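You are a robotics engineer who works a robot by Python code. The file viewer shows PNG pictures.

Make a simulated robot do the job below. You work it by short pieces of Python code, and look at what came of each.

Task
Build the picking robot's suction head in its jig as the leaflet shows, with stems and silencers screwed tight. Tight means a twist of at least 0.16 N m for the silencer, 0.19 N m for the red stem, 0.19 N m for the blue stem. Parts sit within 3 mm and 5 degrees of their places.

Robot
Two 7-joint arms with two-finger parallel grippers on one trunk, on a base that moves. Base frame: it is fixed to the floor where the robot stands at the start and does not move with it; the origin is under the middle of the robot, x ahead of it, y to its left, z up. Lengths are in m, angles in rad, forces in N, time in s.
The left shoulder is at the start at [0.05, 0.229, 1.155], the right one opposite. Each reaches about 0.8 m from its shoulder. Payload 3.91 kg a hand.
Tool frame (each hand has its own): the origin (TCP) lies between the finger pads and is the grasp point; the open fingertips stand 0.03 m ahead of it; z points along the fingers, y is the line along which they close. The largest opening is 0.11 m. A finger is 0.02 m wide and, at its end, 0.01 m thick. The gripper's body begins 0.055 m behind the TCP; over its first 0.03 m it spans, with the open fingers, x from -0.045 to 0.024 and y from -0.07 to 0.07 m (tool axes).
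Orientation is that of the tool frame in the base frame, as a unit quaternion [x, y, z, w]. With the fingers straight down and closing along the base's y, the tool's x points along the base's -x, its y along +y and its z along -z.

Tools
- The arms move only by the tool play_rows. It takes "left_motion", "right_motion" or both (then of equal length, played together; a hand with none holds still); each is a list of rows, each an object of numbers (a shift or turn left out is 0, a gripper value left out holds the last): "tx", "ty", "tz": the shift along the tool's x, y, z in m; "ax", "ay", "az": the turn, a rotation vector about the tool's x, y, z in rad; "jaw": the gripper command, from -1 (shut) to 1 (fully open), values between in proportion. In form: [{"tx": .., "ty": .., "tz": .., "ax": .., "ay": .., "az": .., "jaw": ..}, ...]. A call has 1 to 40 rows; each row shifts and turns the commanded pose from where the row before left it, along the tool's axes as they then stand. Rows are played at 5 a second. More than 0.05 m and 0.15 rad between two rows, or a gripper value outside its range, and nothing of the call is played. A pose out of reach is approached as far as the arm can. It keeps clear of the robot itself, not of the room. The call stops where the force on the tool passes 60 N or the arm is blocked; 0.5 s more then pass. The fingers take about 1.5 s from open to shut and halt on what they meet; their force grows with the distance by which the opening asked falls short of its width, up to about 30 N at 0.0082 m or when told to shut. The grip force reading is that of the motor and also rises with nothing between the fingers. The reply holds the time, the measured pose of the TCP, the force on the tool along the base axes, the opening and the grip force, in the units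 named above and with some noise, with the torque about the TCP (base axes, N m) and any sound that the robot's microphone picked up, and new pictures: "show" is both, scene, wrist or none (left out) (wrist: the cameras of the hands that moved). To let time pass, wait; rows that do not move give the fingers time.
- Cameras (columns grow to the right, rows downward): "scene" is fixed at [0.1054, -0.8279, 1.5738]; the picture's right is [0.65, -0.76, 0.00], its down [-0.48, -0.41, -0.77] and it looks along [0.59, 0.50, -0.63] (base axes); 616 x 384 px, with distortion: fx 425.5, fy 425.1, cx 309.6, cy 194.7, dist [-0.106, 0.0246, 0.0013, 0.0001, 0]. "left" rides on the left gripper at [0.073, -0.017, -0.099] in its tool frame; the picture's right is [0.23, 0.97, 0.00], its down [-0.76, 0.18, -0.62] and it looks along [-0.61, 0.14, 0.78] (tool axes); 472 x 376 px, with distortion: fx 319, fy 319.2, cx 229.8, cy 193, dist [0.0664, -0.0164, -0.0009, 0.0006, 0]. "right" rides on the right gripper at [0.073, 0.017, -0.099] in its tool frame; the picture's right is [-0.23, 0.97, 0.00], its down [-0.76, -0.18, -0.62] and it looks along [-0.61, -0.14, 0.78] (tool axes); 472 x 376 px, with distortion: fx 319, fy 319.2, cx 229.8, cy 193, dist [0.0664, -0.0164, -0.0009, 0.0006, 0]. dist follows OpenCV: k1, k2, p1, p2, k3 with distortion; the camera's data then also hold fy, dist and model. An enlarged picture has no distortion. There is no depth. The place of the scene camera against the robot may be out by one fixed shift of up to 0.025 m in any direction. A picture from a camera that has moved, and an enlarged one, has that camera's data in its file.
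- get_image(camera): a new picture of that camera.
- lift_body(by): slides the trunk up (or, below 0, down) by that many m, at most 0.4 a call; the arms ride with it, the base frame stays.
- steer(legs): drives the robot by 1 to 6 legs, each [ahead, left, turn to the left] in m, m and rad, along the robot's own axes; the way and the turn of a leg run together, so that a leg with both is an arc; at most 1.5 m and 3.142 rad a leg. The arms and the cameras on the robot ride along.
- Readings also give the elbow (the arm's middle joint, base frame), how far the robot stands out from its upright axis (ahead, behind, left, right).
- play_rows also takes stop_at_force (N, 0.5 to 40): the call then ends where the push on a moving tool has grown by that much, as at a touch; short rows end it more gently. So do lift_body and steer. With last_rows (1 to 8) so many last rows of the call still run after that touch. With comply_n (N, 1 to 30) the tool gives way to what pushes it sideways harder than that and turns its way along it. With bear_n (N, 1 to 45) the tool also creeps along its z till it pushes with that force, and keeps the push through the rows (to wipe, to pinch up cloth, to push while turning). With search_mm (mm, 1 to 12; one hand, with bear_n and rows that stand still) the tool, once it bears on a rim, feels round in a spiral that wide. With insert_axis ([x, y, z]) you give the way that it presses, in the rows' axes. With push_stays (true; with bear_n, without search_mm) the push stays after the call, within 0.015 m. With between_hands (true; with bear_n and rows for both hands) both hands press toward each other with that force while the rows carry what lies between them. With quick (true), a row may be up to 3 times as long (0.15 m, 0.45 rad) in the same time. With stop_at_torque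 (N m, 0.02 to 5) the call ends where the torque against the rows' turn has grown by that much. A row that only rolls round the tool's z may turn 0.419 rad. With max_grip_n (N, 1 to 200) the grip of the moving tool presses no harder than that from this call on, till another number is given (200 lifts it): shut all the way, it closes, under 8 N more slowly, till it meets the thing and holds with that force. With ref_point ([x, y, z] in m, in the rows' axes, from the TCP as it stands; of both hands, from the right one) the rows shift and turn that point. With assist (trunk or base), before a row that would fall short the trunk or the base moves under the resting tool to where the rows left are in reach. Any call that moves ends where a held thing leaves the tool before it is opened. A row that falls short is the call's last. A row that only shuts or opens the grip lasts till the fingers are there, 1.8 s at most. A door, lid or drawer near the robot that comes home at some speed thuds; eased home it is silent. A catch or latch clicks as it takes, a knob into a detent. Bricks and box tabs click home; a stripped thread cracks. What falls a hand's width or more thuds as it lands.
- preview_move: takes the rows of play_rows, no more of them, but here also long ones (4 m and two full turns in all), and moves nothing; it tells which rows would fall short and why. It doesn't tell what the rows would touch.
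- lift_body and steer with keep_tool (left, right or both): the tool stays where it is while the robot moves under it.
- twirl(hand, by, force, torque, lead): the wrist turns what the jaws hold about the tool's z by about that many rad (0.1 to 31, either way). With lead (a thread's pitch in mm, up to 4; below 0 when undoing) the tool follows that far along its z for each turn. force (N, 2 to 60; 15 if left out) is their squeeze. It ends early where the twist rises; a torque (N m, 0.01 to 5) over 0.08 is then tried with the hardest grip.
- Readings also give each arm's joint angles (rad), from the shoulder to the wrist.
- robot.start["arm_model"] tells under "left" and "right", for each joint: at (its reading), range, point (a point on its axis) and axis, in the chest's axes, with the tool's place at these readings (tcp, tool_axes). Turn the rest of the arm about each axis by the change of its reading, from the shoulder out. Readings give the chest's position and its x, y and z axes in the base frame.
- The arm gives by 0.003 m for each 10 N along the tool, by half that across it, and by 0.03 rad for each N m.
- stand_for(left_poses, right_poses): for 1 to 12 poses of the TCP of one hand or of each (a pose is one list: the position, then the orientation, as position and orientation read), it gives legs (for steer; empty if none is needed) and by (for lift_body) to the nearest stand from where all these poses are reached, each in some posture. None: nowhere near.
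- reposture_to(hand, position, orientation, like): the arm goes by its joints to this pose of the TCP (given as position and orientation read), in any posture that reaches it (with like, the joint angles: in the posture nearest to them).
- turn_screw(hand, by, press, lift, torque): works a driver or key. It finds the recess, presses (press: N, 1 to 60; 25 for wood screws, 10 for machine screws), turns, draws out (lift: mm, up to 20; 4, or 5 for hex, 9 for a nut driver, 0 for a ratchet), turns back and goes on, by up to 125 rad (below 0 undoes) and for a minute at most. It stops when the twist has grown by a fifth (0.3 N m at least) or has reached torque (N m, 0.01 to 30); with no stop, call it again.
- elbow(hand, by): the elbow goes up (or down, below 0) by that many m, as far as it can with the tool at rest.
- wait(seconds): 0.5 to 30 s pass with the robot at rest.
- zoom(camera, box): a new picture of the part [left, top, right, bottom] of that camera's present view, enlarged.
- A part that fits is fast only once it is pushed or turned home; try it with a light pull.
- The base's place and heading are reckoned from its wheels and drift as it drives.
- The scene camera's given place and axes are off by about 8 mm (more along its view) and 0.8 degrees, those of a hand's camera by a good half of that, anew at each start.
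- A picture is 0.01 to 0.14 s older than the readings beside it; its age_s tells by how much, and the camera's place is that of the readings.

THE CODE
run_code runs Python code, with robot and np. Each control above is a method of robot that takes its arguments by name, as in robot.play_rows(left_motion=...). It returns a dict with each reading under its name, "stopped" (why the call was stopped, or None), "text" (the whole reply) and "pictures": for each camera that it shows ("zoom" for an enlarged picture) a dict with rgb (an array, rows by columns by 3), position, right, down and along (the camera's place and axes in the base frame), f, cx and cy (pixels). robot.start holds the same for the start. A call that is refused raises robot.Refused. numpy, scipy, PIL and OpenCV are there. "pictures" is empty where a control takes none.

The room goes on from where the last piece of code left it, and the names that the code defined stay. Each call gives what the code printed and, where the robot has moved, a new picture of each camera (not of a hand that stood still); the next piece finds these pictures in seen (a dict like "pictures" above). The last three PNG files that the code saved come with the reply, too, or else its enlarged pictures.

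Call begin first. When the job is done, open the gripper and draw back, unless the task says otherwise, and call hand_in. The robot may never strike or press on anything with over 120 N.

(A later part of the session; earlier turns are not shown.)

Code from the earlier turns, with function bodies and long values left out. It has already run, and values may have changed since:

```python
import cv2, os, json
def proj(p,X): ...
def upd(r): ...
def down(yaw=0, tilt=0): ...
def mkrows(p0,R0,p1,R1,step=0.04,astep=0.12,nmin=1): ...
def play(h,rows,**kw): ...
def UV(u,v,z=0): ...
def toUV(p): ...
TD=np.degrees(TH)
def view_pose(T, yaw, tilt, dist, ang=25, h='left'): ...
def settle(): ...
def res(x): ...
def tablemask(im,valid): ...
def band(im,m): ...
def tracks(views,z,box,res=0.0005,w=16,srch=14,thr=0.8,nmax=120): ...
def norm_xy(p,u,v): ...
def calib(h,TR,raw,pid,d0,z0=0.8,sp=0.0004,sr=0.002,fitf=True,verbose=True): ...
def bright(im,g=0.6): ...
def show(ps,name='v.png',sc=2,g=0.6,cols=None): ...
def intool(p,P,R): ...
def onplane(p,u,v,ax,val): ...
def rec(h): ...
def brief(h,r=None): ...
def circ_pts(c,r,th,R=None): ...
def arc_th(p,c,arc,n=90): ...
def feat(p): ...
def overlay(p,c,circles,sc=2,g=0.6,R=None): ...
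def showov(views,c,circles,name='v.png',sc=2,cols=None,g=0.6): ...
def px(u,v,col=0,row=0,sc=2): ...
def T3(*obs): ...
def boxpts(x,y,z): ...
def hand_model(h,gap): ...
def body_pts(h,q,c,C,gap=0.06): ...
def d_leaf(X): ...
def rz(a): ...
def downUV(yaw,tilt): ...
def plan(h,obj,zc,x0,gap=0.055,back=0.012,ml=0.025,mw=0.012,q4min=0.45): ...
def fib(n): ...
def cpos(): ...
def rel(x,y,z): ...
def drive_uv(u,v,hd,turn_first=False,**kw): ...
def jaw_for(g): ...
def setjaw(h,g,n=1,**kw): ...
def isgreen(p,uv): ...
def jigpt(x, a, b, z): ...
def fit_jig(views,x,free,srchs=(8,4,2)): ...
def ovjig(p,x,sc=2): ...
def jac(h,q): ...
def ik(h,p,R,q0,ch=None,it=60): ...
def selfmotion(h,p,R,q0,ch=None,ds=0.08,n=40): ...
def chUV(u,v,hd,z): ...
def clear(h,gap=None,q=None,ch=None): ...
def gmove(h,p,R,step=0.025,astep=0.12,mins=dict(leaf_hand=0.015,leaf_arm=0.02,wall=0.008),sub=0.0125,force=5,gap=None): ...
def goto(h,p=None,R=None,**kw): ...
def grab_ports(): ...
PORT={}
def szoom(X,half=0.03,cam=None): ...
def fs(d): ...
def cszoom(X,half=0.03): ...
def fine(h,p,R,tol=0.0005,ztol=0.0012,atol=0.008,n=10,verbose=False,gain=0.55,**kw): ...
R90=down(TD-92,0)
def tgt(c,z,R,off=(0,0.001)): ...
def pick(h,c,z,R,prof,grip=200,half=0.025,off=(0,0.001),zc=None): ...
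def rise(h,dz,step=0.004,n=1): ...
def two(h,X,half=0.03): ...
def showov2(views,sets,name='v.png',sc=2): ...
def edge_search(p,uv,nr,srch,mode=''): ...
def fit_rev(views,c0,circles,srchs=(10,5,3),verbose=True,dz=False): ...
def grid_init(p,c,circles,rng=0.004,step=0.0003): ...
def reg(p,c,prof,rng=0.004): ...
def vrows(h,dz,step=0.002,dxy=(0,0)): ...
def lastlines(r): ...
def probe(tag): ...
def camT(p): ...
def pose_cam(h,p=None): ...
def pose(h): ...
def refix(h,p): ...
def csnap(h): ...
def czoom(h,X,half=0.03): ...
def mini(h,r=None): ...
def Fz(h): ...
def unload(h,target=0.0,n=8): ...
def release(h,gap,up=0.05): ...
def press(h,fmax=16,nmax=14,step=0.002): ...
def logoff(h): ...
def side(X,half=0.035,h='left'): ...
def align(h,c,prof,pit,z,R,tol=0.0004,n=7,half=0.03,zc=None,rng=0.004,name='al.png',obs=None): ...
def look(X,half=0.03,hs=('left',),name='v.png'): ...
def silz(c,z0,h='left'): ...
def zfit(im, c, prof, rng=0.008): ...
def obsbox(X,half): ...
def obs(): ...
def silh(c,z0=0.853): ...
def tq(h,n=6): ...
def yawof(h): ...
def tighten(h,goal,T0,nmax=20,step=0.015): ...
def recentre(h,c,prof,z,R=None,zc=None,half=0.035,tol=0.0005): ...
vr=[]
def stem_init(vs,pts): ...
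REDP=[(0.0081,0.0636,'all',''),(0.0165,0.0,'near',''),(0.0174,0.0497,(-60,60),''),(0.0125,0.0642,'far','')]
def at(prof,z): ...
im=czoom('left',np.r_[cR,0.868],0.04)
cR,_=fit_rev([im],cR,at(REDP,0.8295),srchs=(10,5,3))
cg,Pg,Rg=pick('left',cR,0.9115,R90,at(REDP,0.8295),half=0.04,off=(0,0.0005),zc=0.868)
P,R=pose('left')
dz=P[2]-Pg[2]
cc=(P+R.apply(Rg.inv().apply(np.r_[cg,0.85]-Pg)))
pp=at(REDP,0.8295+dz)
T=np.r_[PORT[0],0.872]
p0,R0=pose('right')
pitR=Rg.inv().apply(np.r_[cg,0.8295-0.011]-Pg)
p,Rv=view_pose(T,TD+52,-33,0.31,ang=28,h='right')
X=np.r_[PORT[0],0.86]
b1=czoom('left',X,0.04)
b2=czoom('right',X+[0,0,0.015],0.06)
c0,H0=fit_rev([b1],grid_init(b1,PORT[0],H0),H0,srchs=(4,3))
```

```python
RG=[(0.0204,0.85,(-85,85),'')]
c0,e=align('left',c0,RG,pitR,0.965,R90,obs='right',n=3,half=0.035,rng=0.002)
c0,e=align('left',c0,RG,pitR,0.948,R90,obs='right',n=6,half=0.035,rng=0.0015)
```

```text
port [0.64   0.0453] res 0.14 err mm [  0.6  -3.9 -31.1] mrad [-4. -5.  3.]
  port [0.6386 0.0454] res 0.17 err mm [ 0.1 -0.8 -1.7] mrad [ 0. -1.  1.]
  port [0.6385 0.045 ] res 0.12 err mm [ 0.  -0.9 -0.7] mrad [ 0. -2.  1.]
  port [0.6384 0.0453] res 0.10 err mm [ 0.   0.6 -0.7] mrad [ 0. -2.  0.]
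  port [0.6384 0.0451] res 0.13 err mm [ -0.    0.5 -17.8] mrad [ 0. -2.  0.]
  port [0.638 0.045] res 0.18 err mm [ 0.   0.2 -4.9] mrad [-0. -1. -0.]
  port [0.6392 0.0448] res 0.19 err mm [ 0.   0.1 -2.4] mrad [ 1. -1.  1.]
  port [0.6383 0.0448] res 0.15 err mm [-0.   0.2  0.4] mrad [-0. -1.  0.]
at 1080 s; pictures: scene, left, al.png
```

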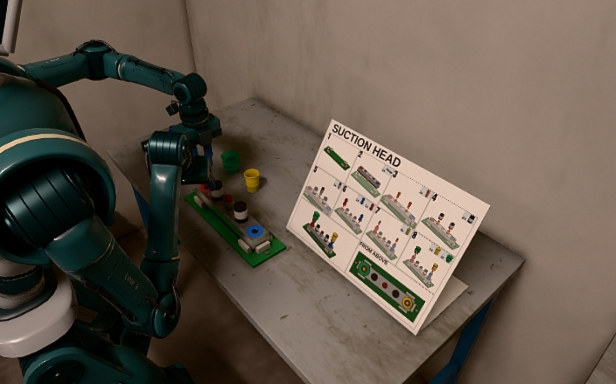

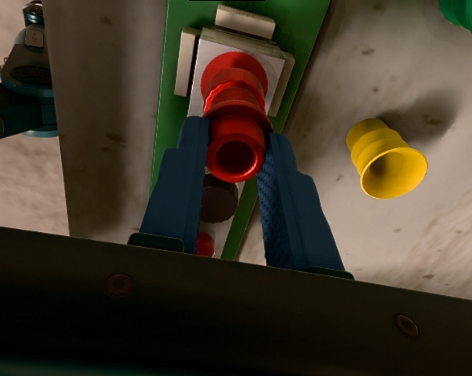

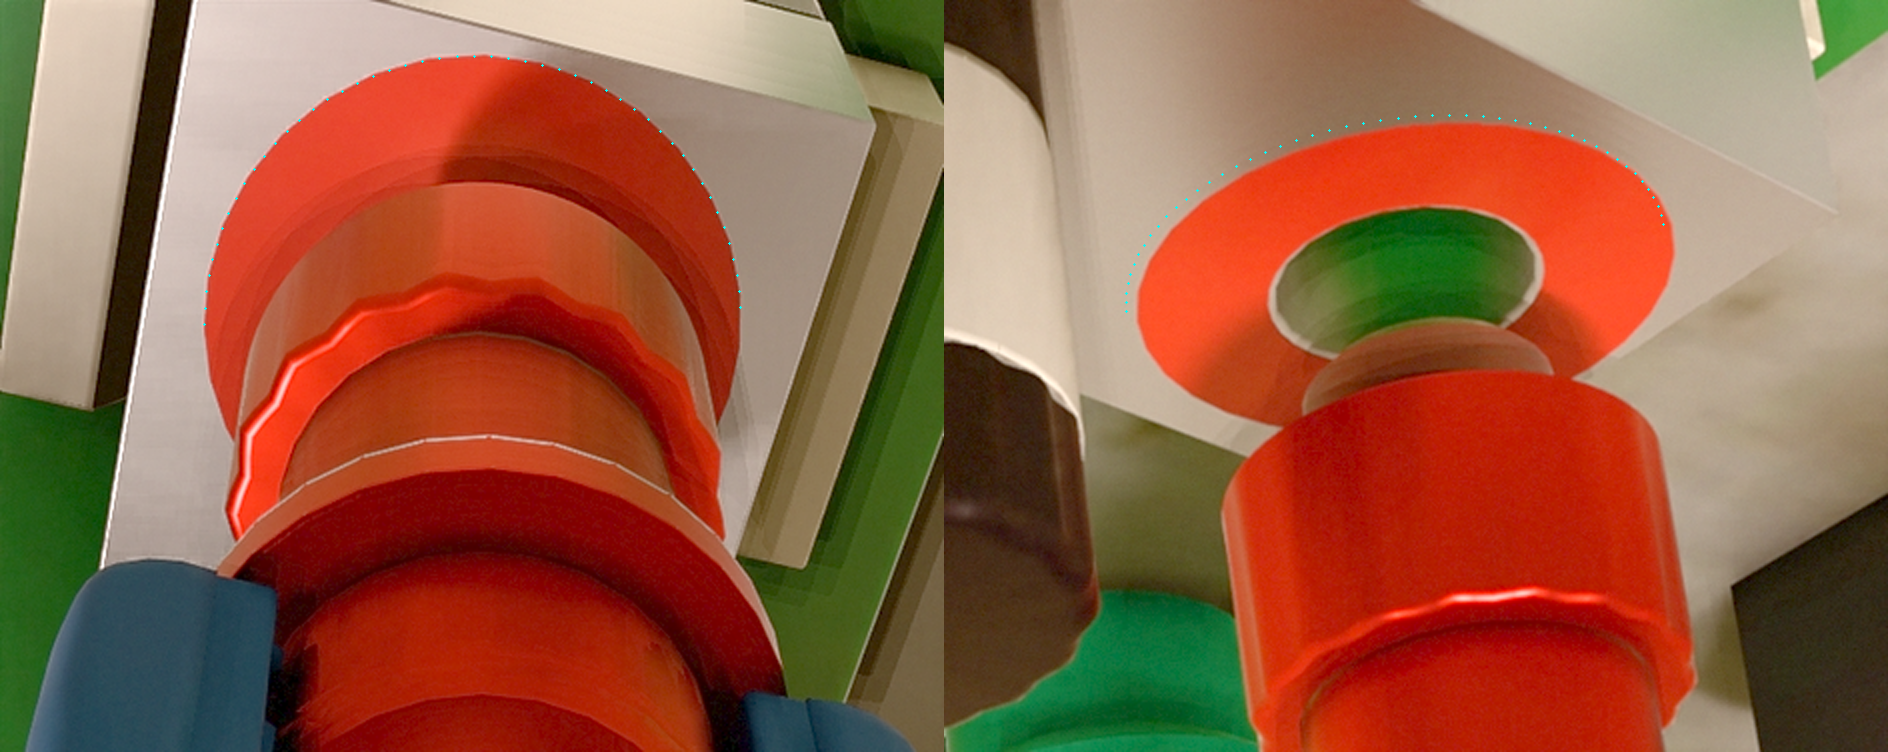

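```python
r=play('left',vrows('left',0.018,0.001),stop_at_force=4); mini('left',r); settle(); mini('left')
def stemcheck(h,c,prof,zb,name='s1.png',other=None,half=0.055):
    im=czoom(h,np.r_[c,0.88],half); q,d=reg(im,c,[(0.0204,0.85,(-70,70),'')],rng=0.004)
    out=[]
    for k,(r,z,a) in enumerate([(prof[1][0],0.0,(-75,75)),(prof[2][0],prof[2][1]-0.004,(-75,75))]):
        best=None
        cc,pp=fit_rev([q],c,[(r,zb+z,a,'z')],srchs=(10,5,3),verbose=False)
        out.append((cc,pp)); print('  ring',k,'offset mm',(toUV(np.r_[cc-c,0])[:2]*1000).round(1),'base z %.4f'%(pp[0][1]-z),'res %.2f'%fit_rev.res)
    showov2([q]+([czoom(other,np.r_[c,0.875],0.045)] if other else []),[(c,[(0.0204,0.85,(-70,70),'')])]+out,name)
    return q
zb=pose('left')[0][2]-0.0822; print('expected base z',zb)
q=stemcheck('right',c0,REDP,zb,other='left')
```

```text
uvz [0.6378 0.0439 0.9362] F [-0.1 -0.6 -0.3] T [ 0.01  0.05 -0.03] gap 0.024 stopped in row 15 (left hand): the force on the tool changed by as much as was asked; the commanded pose now lies on the row's line, as far along as the tool got
   uvz [0.6378 0.0439 0.9362] F [ 0.1  0.3 -0.2] T [-0.05  0.07 -0.04] gap 0.024 
expected base z 0.8540285633148281
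  ring 0 offset mm [ -9.7 -10.5] base z 0.8651 res 0.45
  ring 1 offset mm [-0.3 -0.8] base z 0.8557 res 0.18
at 1084 s; pictures: scene, left, s1.png
```

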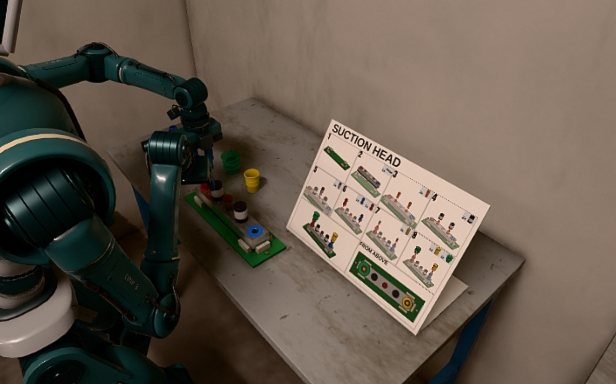

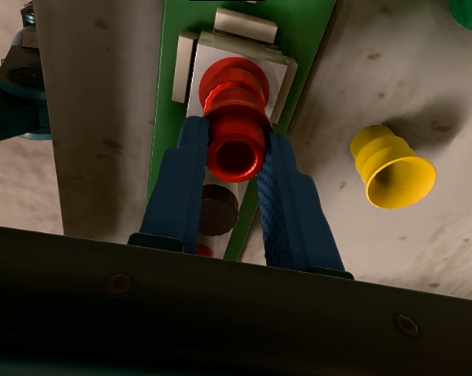

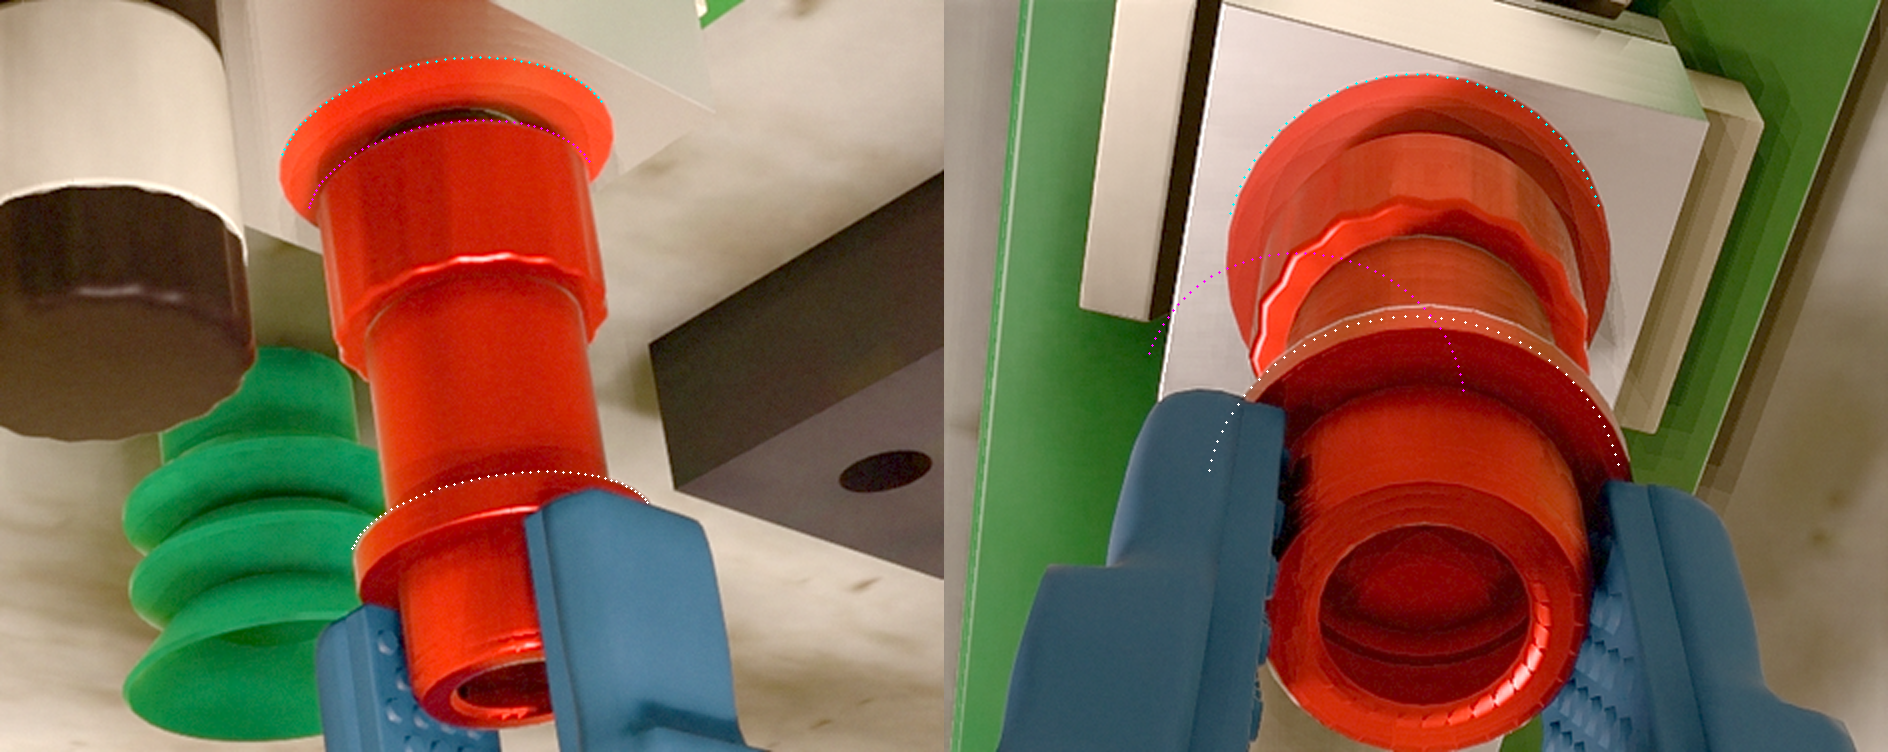

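```python
def basez(h,c,prof,z0):
    im=czoom(h,np.r_[c,0.868],0.035); q,d=reg(im,c,[(0.0204,0.85,(-70,70),'')],rng=0.004)
    F=feat(q); gx=cv2.Sobel(F,cv2.CV_32F,1,0); gy=cv2.Sobel(F,cv2.CV_32F,0,1); zs=np.arange(z0-0.004,z0+0.004,0.0001); S=[]
    for z in zs:
        ce=np.r_[c,z]; th=arc_th(q,ce,(-50,50)); a=proj(q,circ_pts(ce,prof[1][0],th)); t=proj(q,circ_pts(ce,prof[1][0],th+0.01))-a
        n=np.stack([t[:,1],-t[:,0]],1); n/=np.linalg.norm(n,axis=1,keepdims=True)
        xx=a[None,:,0].astype(np.float32); yy=a[None,:,1].astype(np.float32)
        S.append(np.sqrt(np.linalg.norm(cv2.remap(gx,xx,yy,cv2.INTER_LINEAR)*n[None,:,0:1]+cv2.remap(gy,xx,yy,cv2.INTER_LINEAR)*n[None,:,1:2],axis=2)).mean())
    return zs[int(np.argmax(S))],q
z0,q0=basez('right',c0,REDP,0.855); print('base z',z0); qs=[q0]
for k in range(2):
    r=play('left',[{'az':0.2}]*6,bear_n=4,stop_at_torque=0.1,ref_point=[0.0004,0.0007,0]); brief('left'); print(lastlines(r))
    z1,q1=basez('right',c0,REDP,0.855); print('base z',z1); qs.append(q1)
    if r['stopped']: break
show([qs[0],qs[-1]],'s1.png')
```

```text
base z 0.8556999999999995
l t 1085.4 uvz [0.6366 0.045  0.9357] z [-0.     0.002 -1.   ] yaw -161.0 F [-3.2 -0.1  1.7] T [ 0.04 -0.    0.04] gap 0.024 gf 29.7 q [ 1.41  0.53 -1.64  1.76  1.41 -1.46 -1.57] el [0.52 0.32 1.17] 

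base z 0.8553999999999995
l t 1087.1 uvz [0.6372 0.0459 0.9358] z [ 0.002  0.002 -1.   ] yaw 130.5 F [-2.3  1.5  3.5] T [0.02 0.04 0.02] gap 0.024 gf 29.8 q [ 1.43  0.53 -1.66  1.76  1.42 -1.44 -2.77] el [0.52 0.32 1.17] 

base z 0.8550999999999995
at 1087 s; pictures: scene, left, s1.png
```

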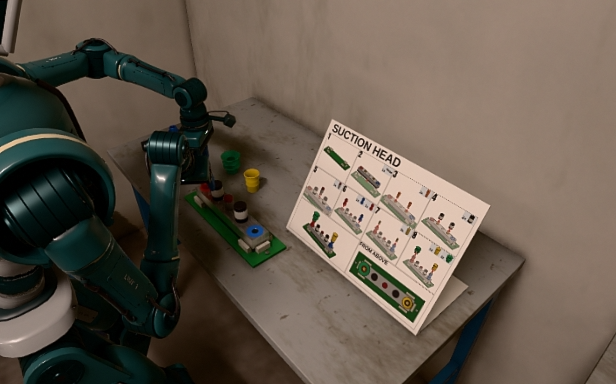

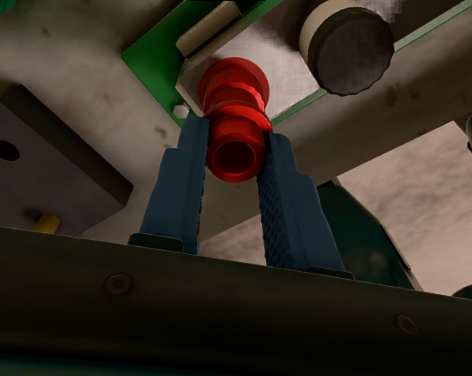

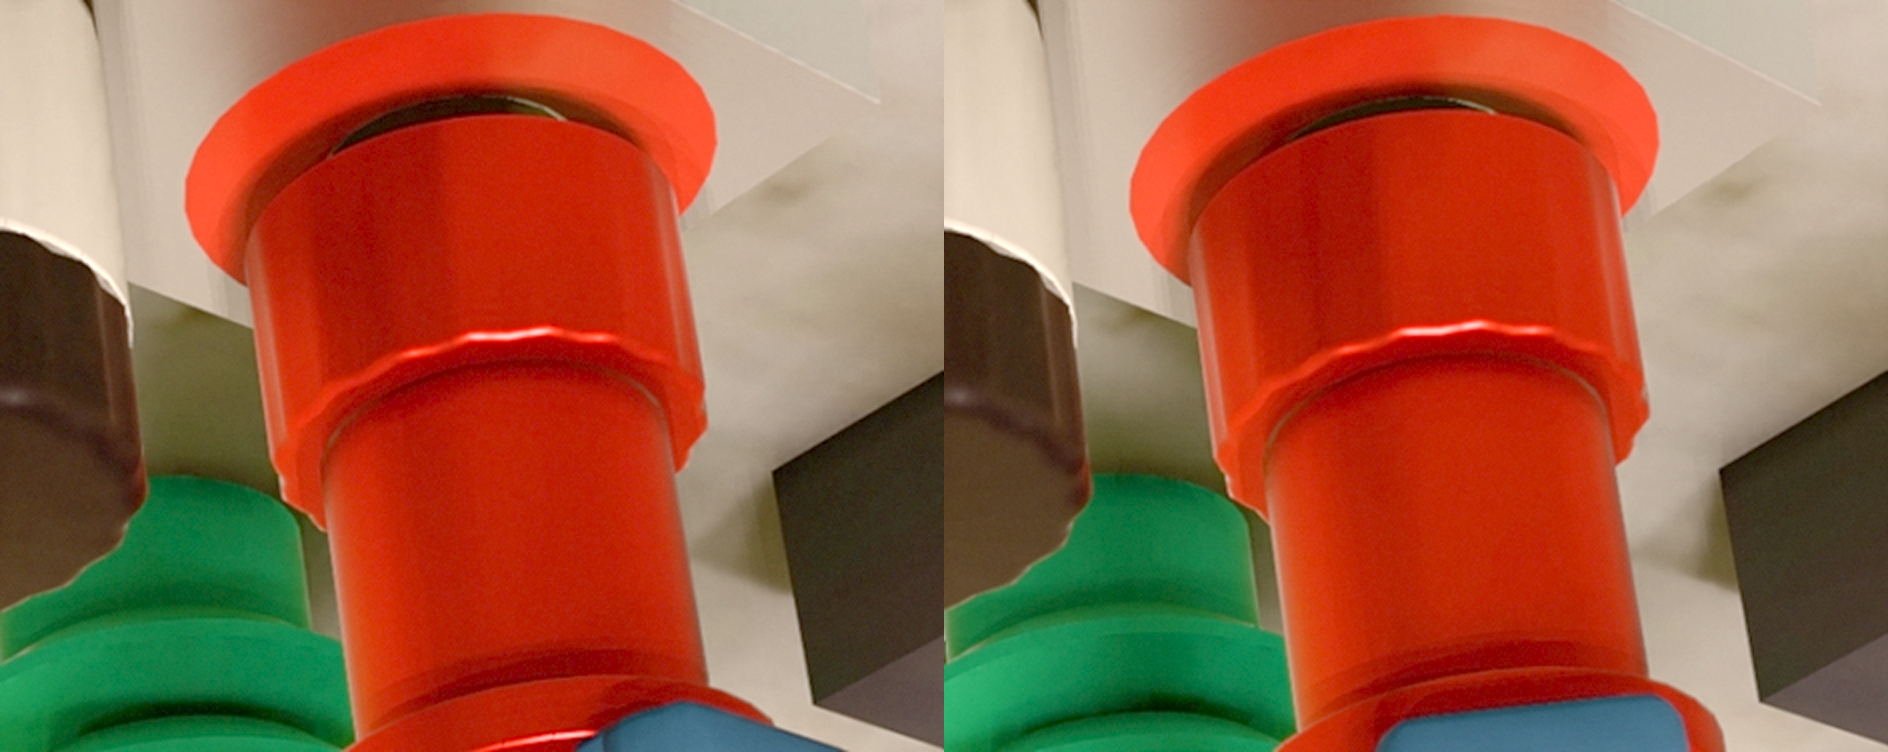

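```python
unload('left',0,n=3)
setjaw('left',0.047); settle(); mini('left')
P,R=pose('left')
goto('left',np.r_[c0,P[2]+0.002],R90,astep=0.14,step=0.01); settle()
cS0=recentre('left',c0,at(REDP,0.855),P[2],R=R90,zc=0.893,half=0.04)
goto('left',np.r_[pose('left')[0][:2],0.918],R90,step=0.004,stop_at_force=4)
cS0=recentre('left',cS0,at(REDP,0.855),0.918,R=R90,zc=0.893,half=0.045)
show([czoom('left',np.r_[c0,0.893],0.045),czoom('right',np.r_[c0,0.885],0.06)],'s1.png')
```

```text
uvz [0.6386 0.0475 0.9366] F [-2.9  2.   0.5] T [ 0.01 -0.06 -0.01] gap 0.024 
   uvz [0.6397 0.0467 0.9364] F [-0.8 -0.9 -0.5] T [-0.    0.02 -0.02] gap 0.0471 
l t 1094.8 uvz [0.6374 0.0433 0.9381] z [ 0.004 -0.002 -1.   ] yaw -91.9 F [ 0.1 -0.4 -0.8] T [0.   0.   0.03] gap 0.0471 gf 0.1 q [ 1.32  0.53 -1.52  1.77  1.35 -1.54 -0.37] el [0.52 0.32 1.14] 
  axis [0.6397 0.0443] res 0.61 err mm [ 1.4  1.2 -1.6] mrad [4. 3. 4.]
  axis [0.6393 0.0445] res 0.57 err mm [ 0.8  0.4 -0.5] mrad [3. 4. 3.]
  axis [0.6392 0.0446] res 0.64 err mm [ 0.1 -0.4 -0.4] mrad [3. 3. 4.]
l t 1099.2 uvz [0.64   0.0445 0.9165] z [-0.003  0.004 -1.   ] yaw -91.8 F [ 0.1 -0.1 -0.2] T [ 0.01 -0.01 -0.02] gap 0.0471 gf 0.0 q [ 1.3   0.52 -1.56  1.73  1.32 -1.5  -0.39] el [0.52 0.32 1.13] 
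  axis [0.6393 0.0446] res 0.68 err mm [-0.2  0.2  1.3] mrad [-3. -4.  3.]
at 1100 s; pictures: scene, left, s1.png
```

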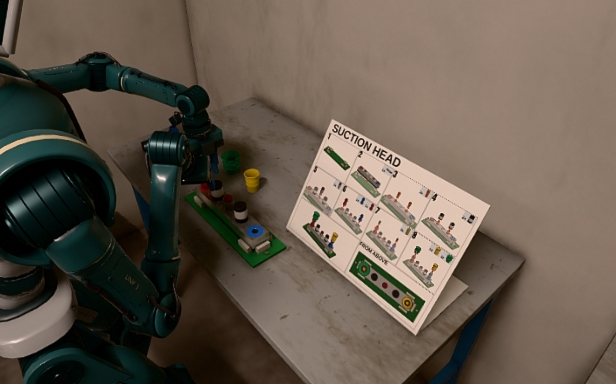

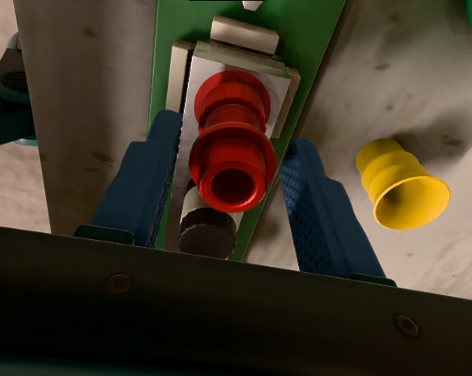

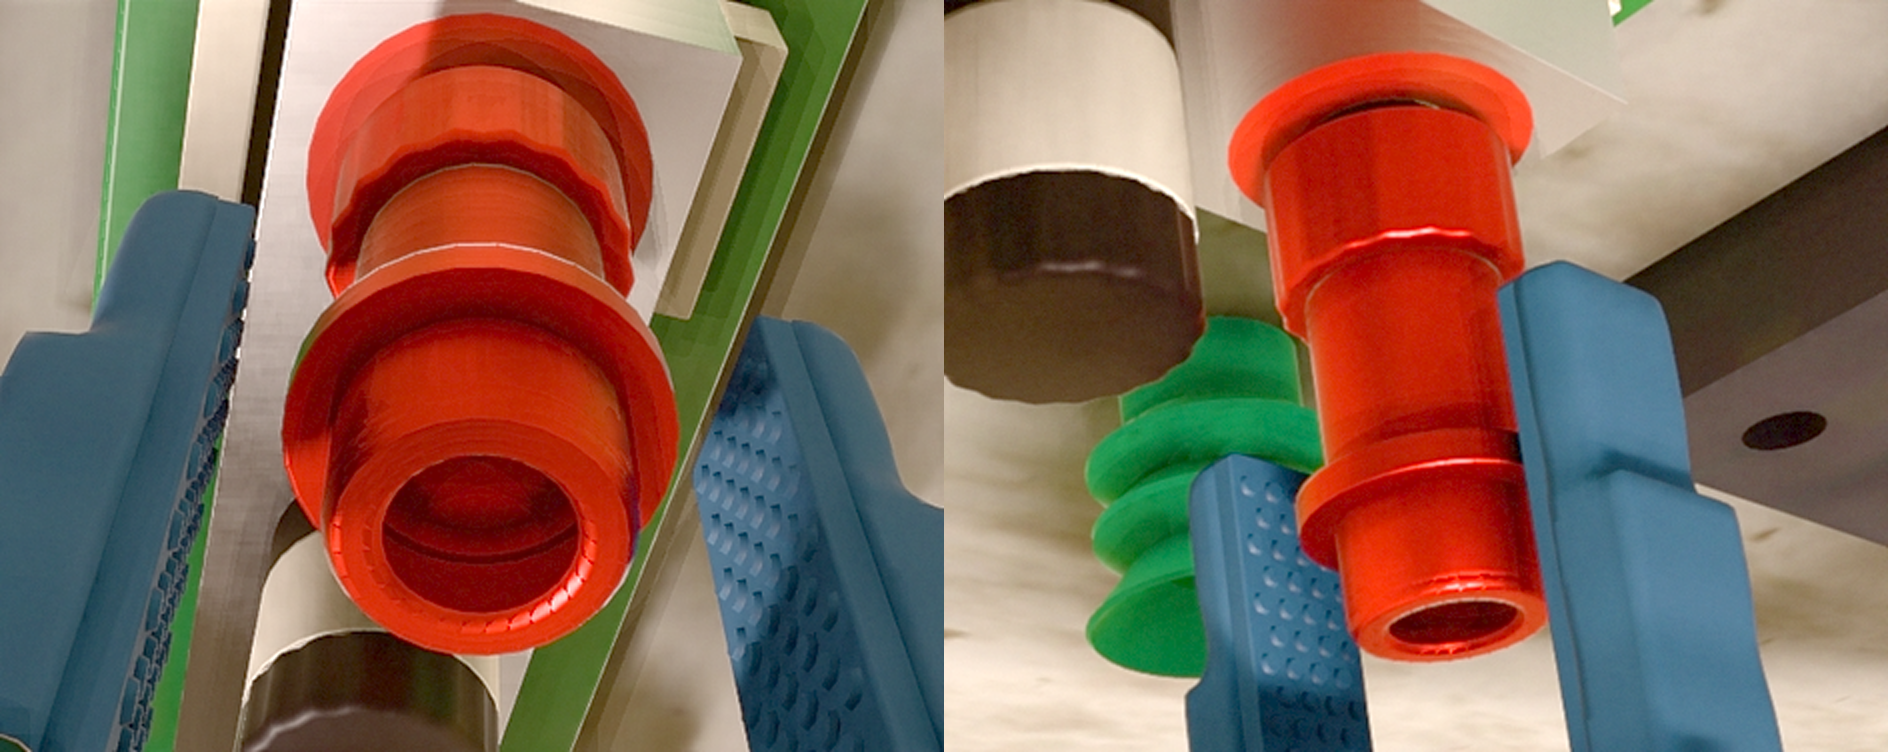

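```python
r=upd(robot.twirl(hand='left',by=6.3,force=15,torque=0.07,lead=1.8)); print(r['text'][-500:]); brief('left')
z1,q1=basez('right',c0,REDP,0.853); print('base z',z1)
show([czoom('left',np.r_[c0,0.893],0.045),q1],'s1.png')
```

```text
.21]
right_torque: [0.03, -0.03, 0.02]
right_finger_gap: 0.0797
right_finger_force: 0.0
right_joint angles: [0.194, 0.017, -0.541, 2.368, -2.819, 1.951, 3.009]
right_elbow: [0.2791, -0.3196, 0.9047]
trunk travel left (down, up): [-0.428, 0.075]
robot x, y, heading: [0.1875, -0.0836, -0.152]
stands out: [0.496, 0.295, 0.426, 0.295]
chest position: [0.1902, -0.0817, 1.2068]
chest axes: [[0.9889, -0.1483, 0.0], [0.1483, 0.9889, 0.0], [0.0, 0.0, 1.0]]
stops so far: 2
fingers rolled: 6.301
strokes: 4
l t 1127.4 uvz [0.6387 0.0456 0.9159] z [-0.005 -0.001 -1.   ] yaw -93.2 F [0.6 0.3 0.4] T [-0.    0.01  0.01] gap 0.0517 gf 0.0 q [ 1.1   0.5  -1.29  1.74  1.17 -1.67 -0.47] el [0.5  0.31 1.08] 
base z 0.8536999999999995
at 1127 s; pictures: scene, left, s1.png
```

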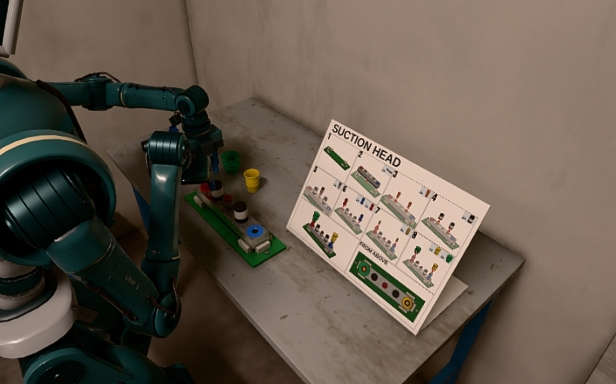

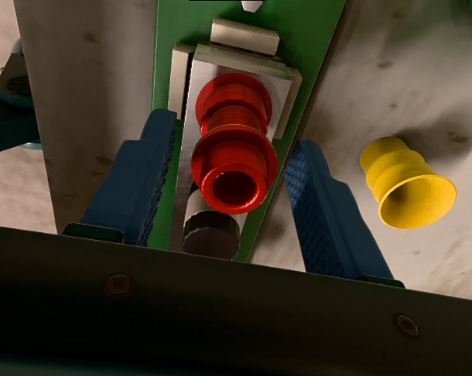

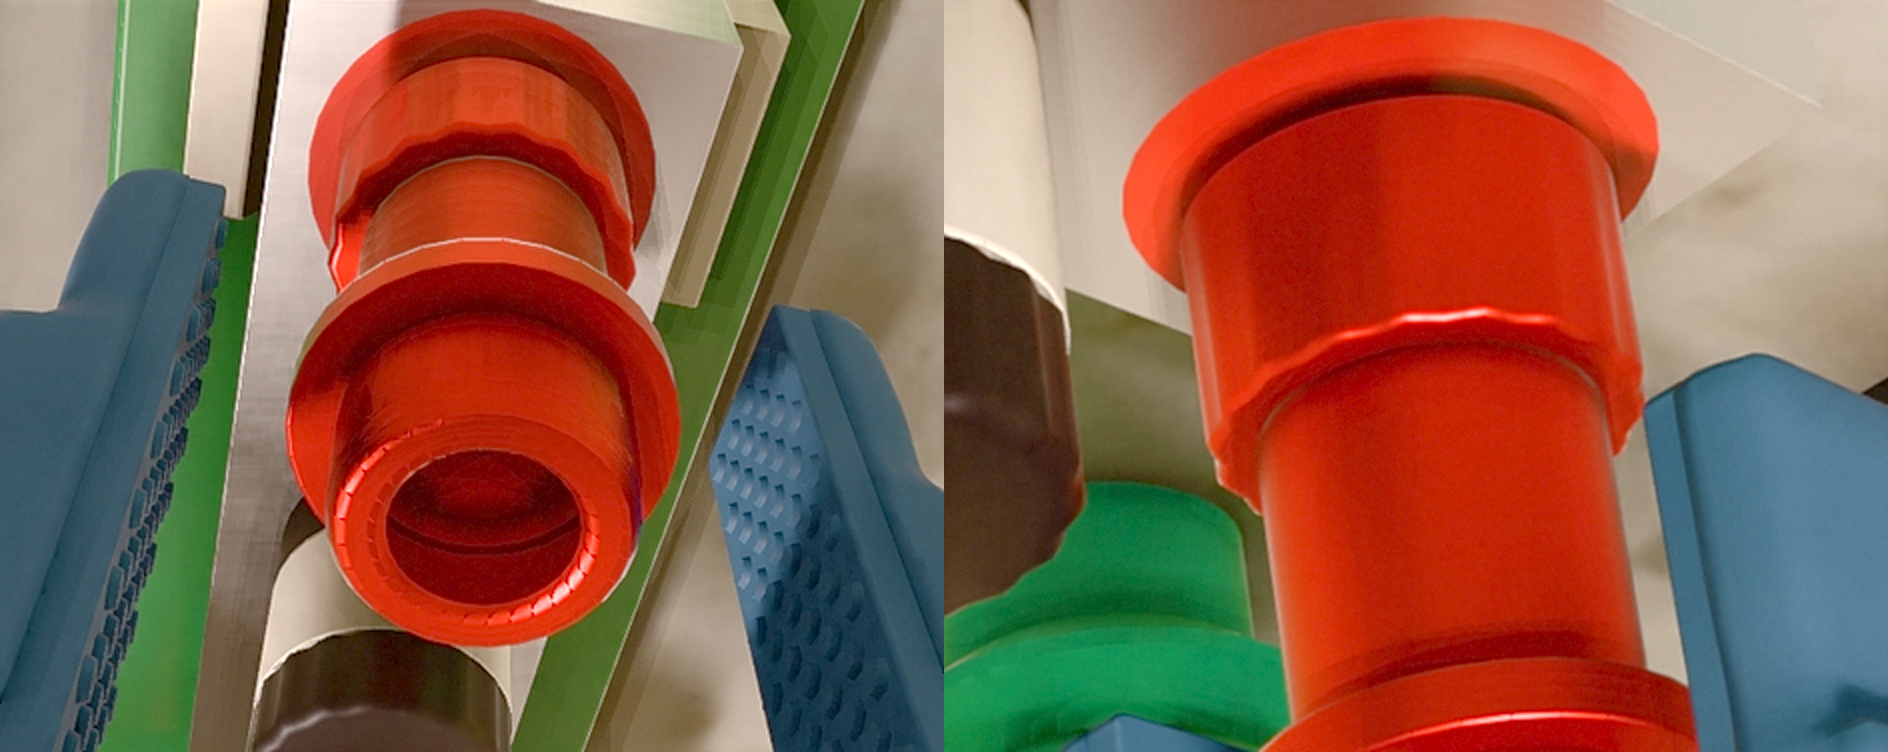

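```python
upd(robot.elbow(hand='left',by=0.09)); brief('left')
cS0=recentre('left',cS0,at(REDP,0.8537),0.9165,R=R90,zc=0.893,half=0.045)
r=upd(robot.twirl(hand='left',by=9.5,force=15,torque=0.07,lead=1.5)); print(r['text'][-120:]); brief('left')
z1,q1=basez('right',c0,REDP,0.852); print('base z',z1)
show([czoom('left',np.r_[c0,0.893],0.045),q1],'s1.png')
```

```text
l t 1128.6 uvz [0.6385 0.0449 0.9155] z [-0.004  0.    -1.   ] yaw -93.2 F [-0.4 -0.7 -0.2] T [ 0.02 -0.03 -0.03] gap 0.0517 gf 0.1 q [ 1.46  0.52 -1.75  1.74  1.44 -1.36 -0.39] el [0.53 0.32 1.17] 
  axis [0.64   0.0443] res 0.64 err mm [ 0.7 -0.6  0.7] mrad [ -3.   0. -21.]
  axis [0.6396 0.0448] res 0.84 err mm [-0.1  0.3  0.4] mrad [ -4.  -0. -20.]
 axes: [[0.9889, -0.1483, 0.0], [0.1483, 0.9889, 0.0], [0.0, 0.0, 1.0]]
stops so far: 2
fingers rolled: 9.495
strokes: 5
l t 1168.2 uvz [0.6388 0.0455 0.9142] z [-0.009 -0.008 -1.   ] yaw -97.7 F [0.3 0.1 0. ] T [-0.01 -0.   -0.02] gap 0.0512 gf 0.0 q [ 1.09  0.5  -1.28  1.74  1.18 -1.67 -0.56] el [0.5  0.31 1.08] 
base z 0.8506999999999997
at 1168 s; pictures: scene, left, s1.png
```

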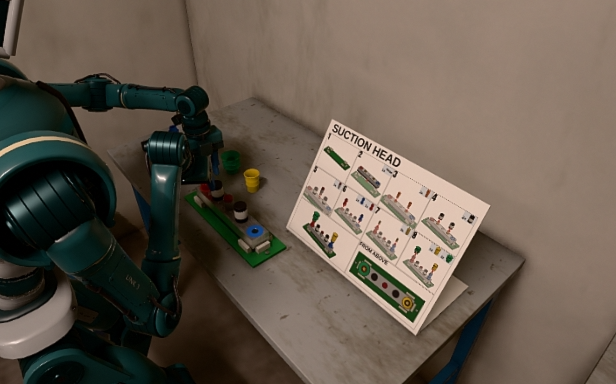

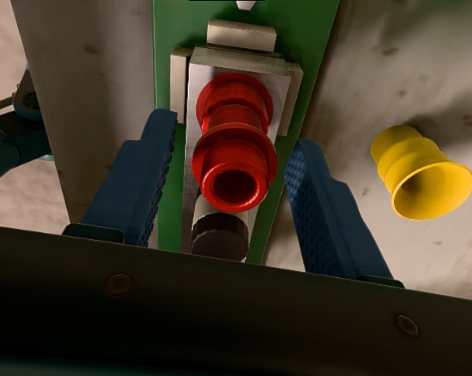

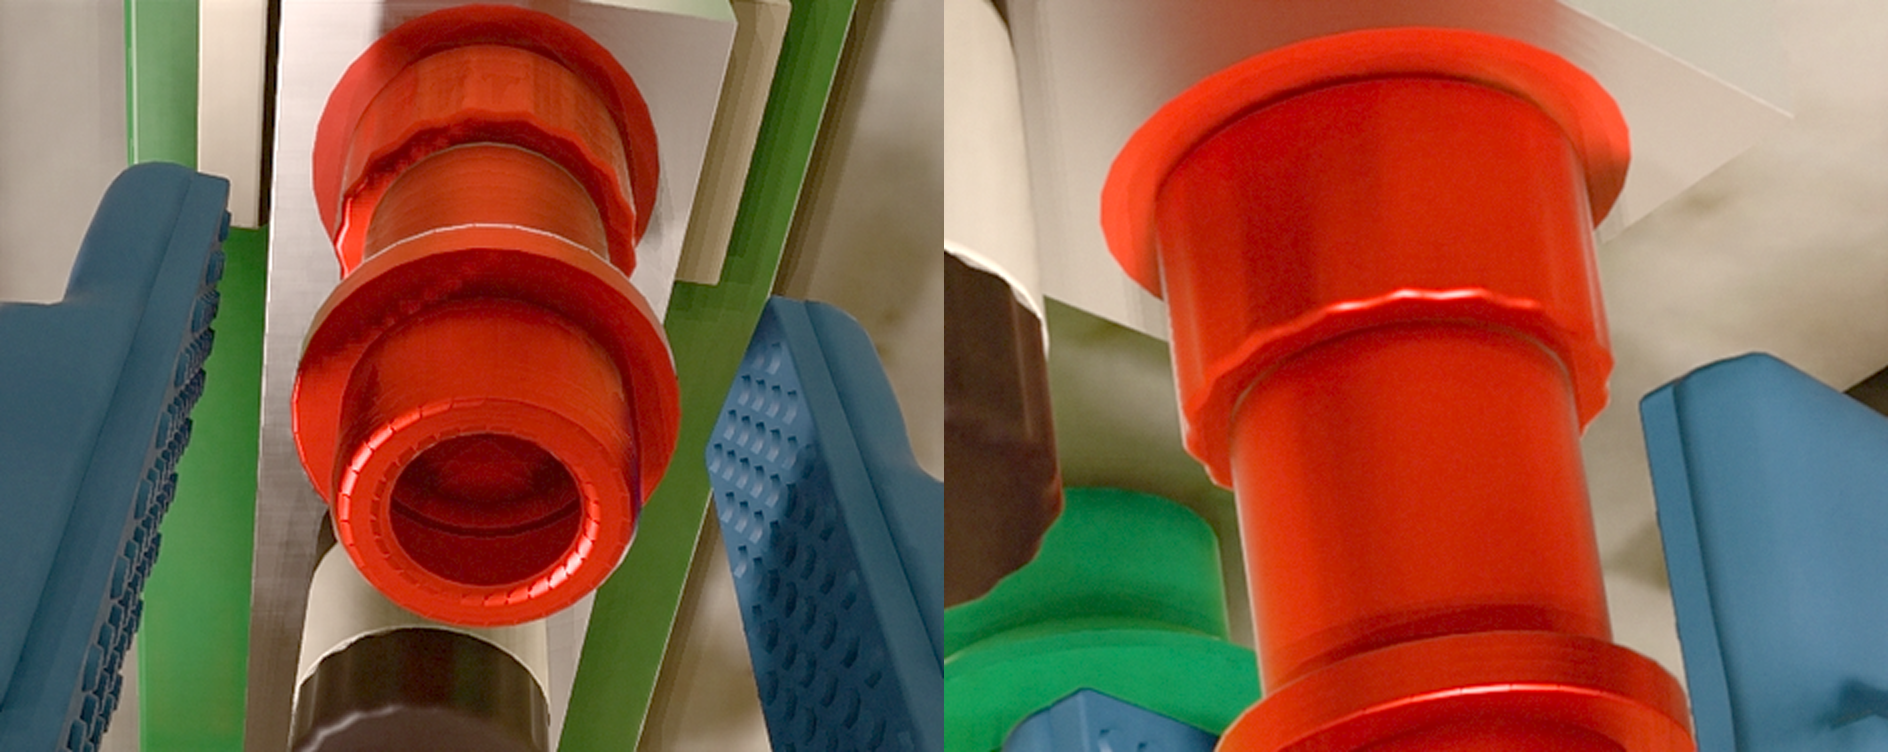

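```python
upd(robot.elbow(hand='left',by=0.09))
cS0=recentre('left',cS0,at(REDP,0.851),0.9135,zc=0.893,half=0.045)
r=upd(robot.twirl(hand='left',by=8,force=15,torque=0.07,lead=2.0)); print(r['text'][-160:]); brief('left')
z1,q1=basez('right',c0,REDP,0.851); print('base z',z1)
show([czoom('left',np.r_[c0,0.893],0.045),q1],'s1.png')
```

```text
axis [0.6398 0.044 ] res 0.57 err mm [ 0.8 -0.9 -1.3] mrad [-7.  9.  0.]
  axis [0.6395 0.0439] res 0.58 err mm [ 0.1 -0.1 -0.1] mrad [-2.  1. -2.]
483, 0.0], [0.1483, 0.9889, 0.0], [0.0, 0.0, 1.0]]
stops so far: 2
fingers rolled: 6.458
strokes: 5
stopped: the twist at the wrist rose to the torque asked for
l t 1205.6 uvz [0.639  0.0448 0.9119] z [ 0.004 -0.005 -1.   ] yaw -51.0 F [-0.   0.7  0.4] T [ 0.04 -0.    0.01] gap 0.0511 gf 0.2 q [ 1.1   0.51 -1.31  1.74  1.17 -1.65  0.27] el [0.5  0.31 1.08] STOP: the twist at the wrist rose to the torque asked for
base z 0.8499999999999996
at 1206 s; pictures: scene, left, s1.png
```

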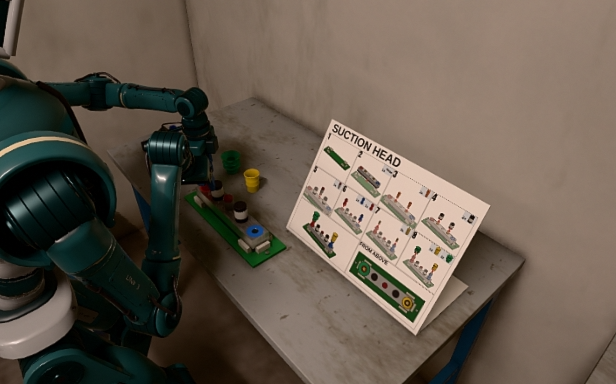

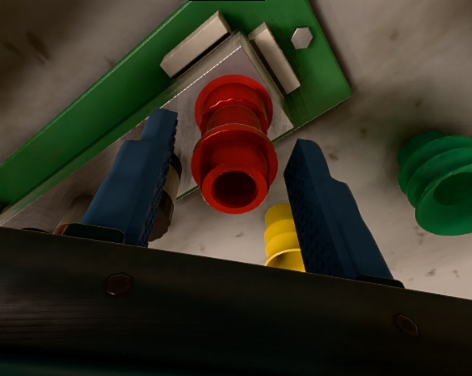

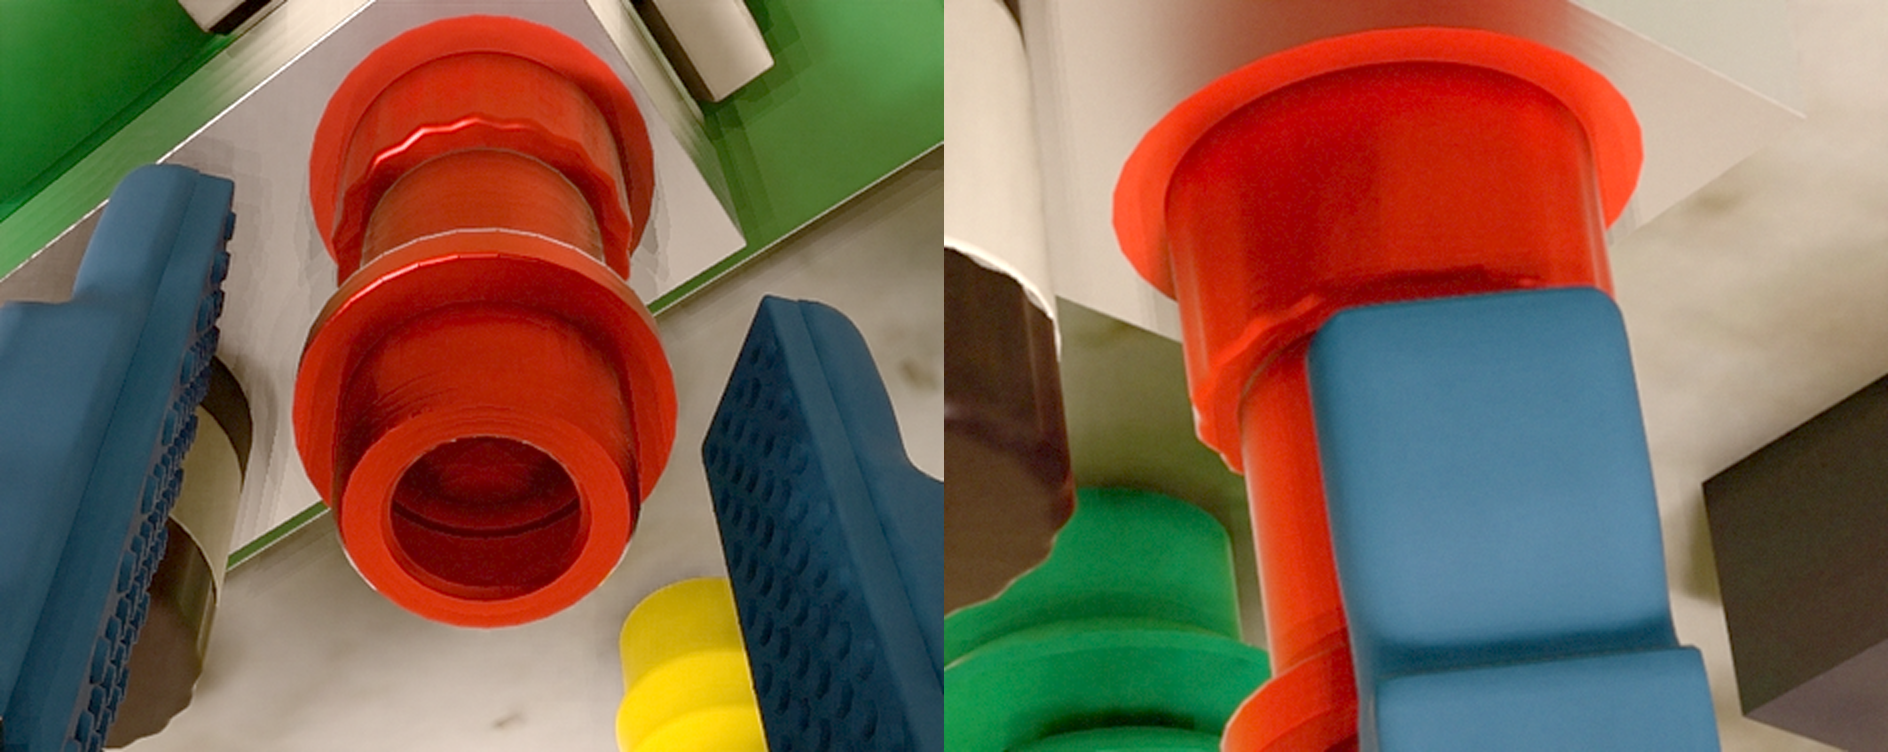

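```python
upd(robot.elbow(hand='left',by=0.09))
R80=down(TD-80,0)
goto('left',np.r_[cS0,0.912],R80,step=0.004,stop_at_force=5)
cS0=recentre('left',cS0,at(REDP,0.85),0.912,R=R80,zc=0.893,half=0.045)
T0=tq('left',10); print(T0)
play('left',[{'jaw':-1}],max_grip_n=200); upd(robot.wait(seconds=0.6)); brief('left')
print(tq('left',6))
tighten('left',0.235,T0[0],nmax=8)
```

```text
l t 1208.2 uvz [0.6405 0.0435 0.9104] z [-0.007 -0.    -1.   ] yaw -80.0 F [ 0.3  0.1 -0.1] T [-0.02 -0.01  0.03] gap 0.0511 gf 0.0 q [ 1.48  0.51 -1.78  1.73  1.45 -1.34 -0.16] el [0.53 0.31 1.17] 
  axis [0.6397 0.045 ] res 1.48 err mm [-0.7  1.6  1.6] mrad [-6. -2.  2.]
  axis [0.6396 0.0444] res 1.22 err mm [-0.1  0.2  0. ] mrad [4. 1. 1.]
(np.float64(-0.009), np.float64(0.013747727084867519), array([ 0.1371, -0.1   , -0.32  ]), [])
l t 1216.4 uvz [0.639  0.0439 0.9116] z [ 0.002 -0.001 -1.   ] yaw -79.9 F [-1.6 -1.2  0.4] T [-0.01  0.01  0.02] gap 0.0331 gf 30.0 q [ 1.48  0.51 -1.78  1.74  1.44 -1.34 -0.15] el [0.53 0.31 1.17] 
(np.float64(0.051666666666666666), np.float64(0.01950783318453271), array([-2.1566, -2.1757, -0.2   ]), [])
0.020 rad T 0.222 sd 0.017 [-2.8  1.  -0.2] [] 
0.056 rad T 0.241 sd 0.027 [-2.8  0.5 -0.1] [] 
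final T 0.237
at 1233 s; pictures: scene, left, 1661_zoom.png, 1665_zoom.png
```

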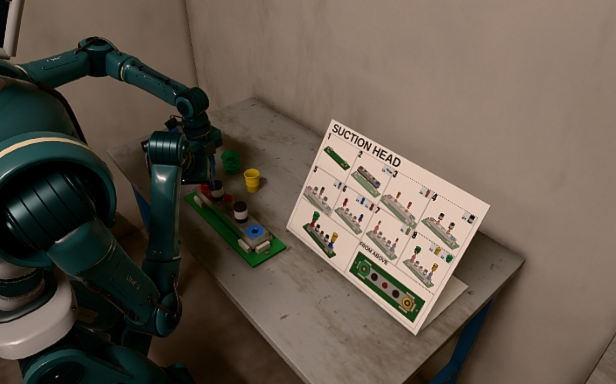

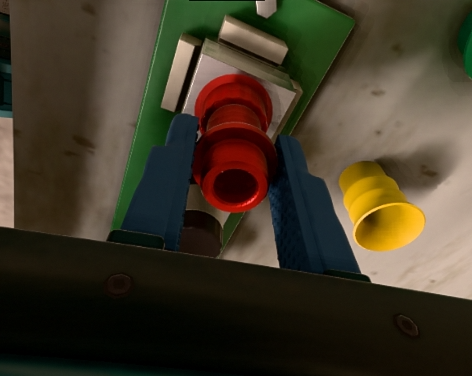

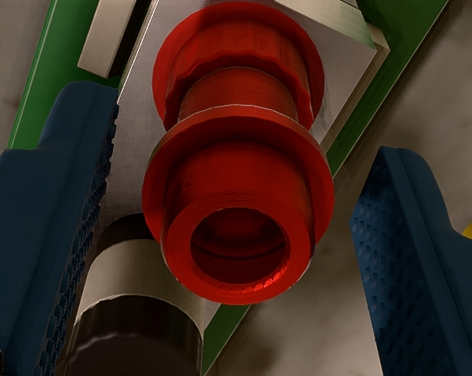

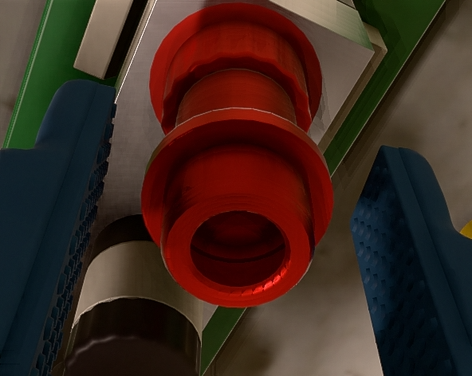

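```python
i0=czoom('left',np.r_[c0,0.885],0.04)
tighten('left',0.275,T0[0],nmax=5)
i1=czoom('left',np.r_[c0,0.885],0.04); show([i0,i1],'s1.png')
```

```text
0.025 rad T 0.269 sd 0.023 [-3.9 -0.9  0. ] [] 
0.059 rad T 0.282 sd 0.022 [-3.6 -0.9 -0.2] [] 
final T 0.272
at 1246 s; pictures: scene, left, s1.png
```

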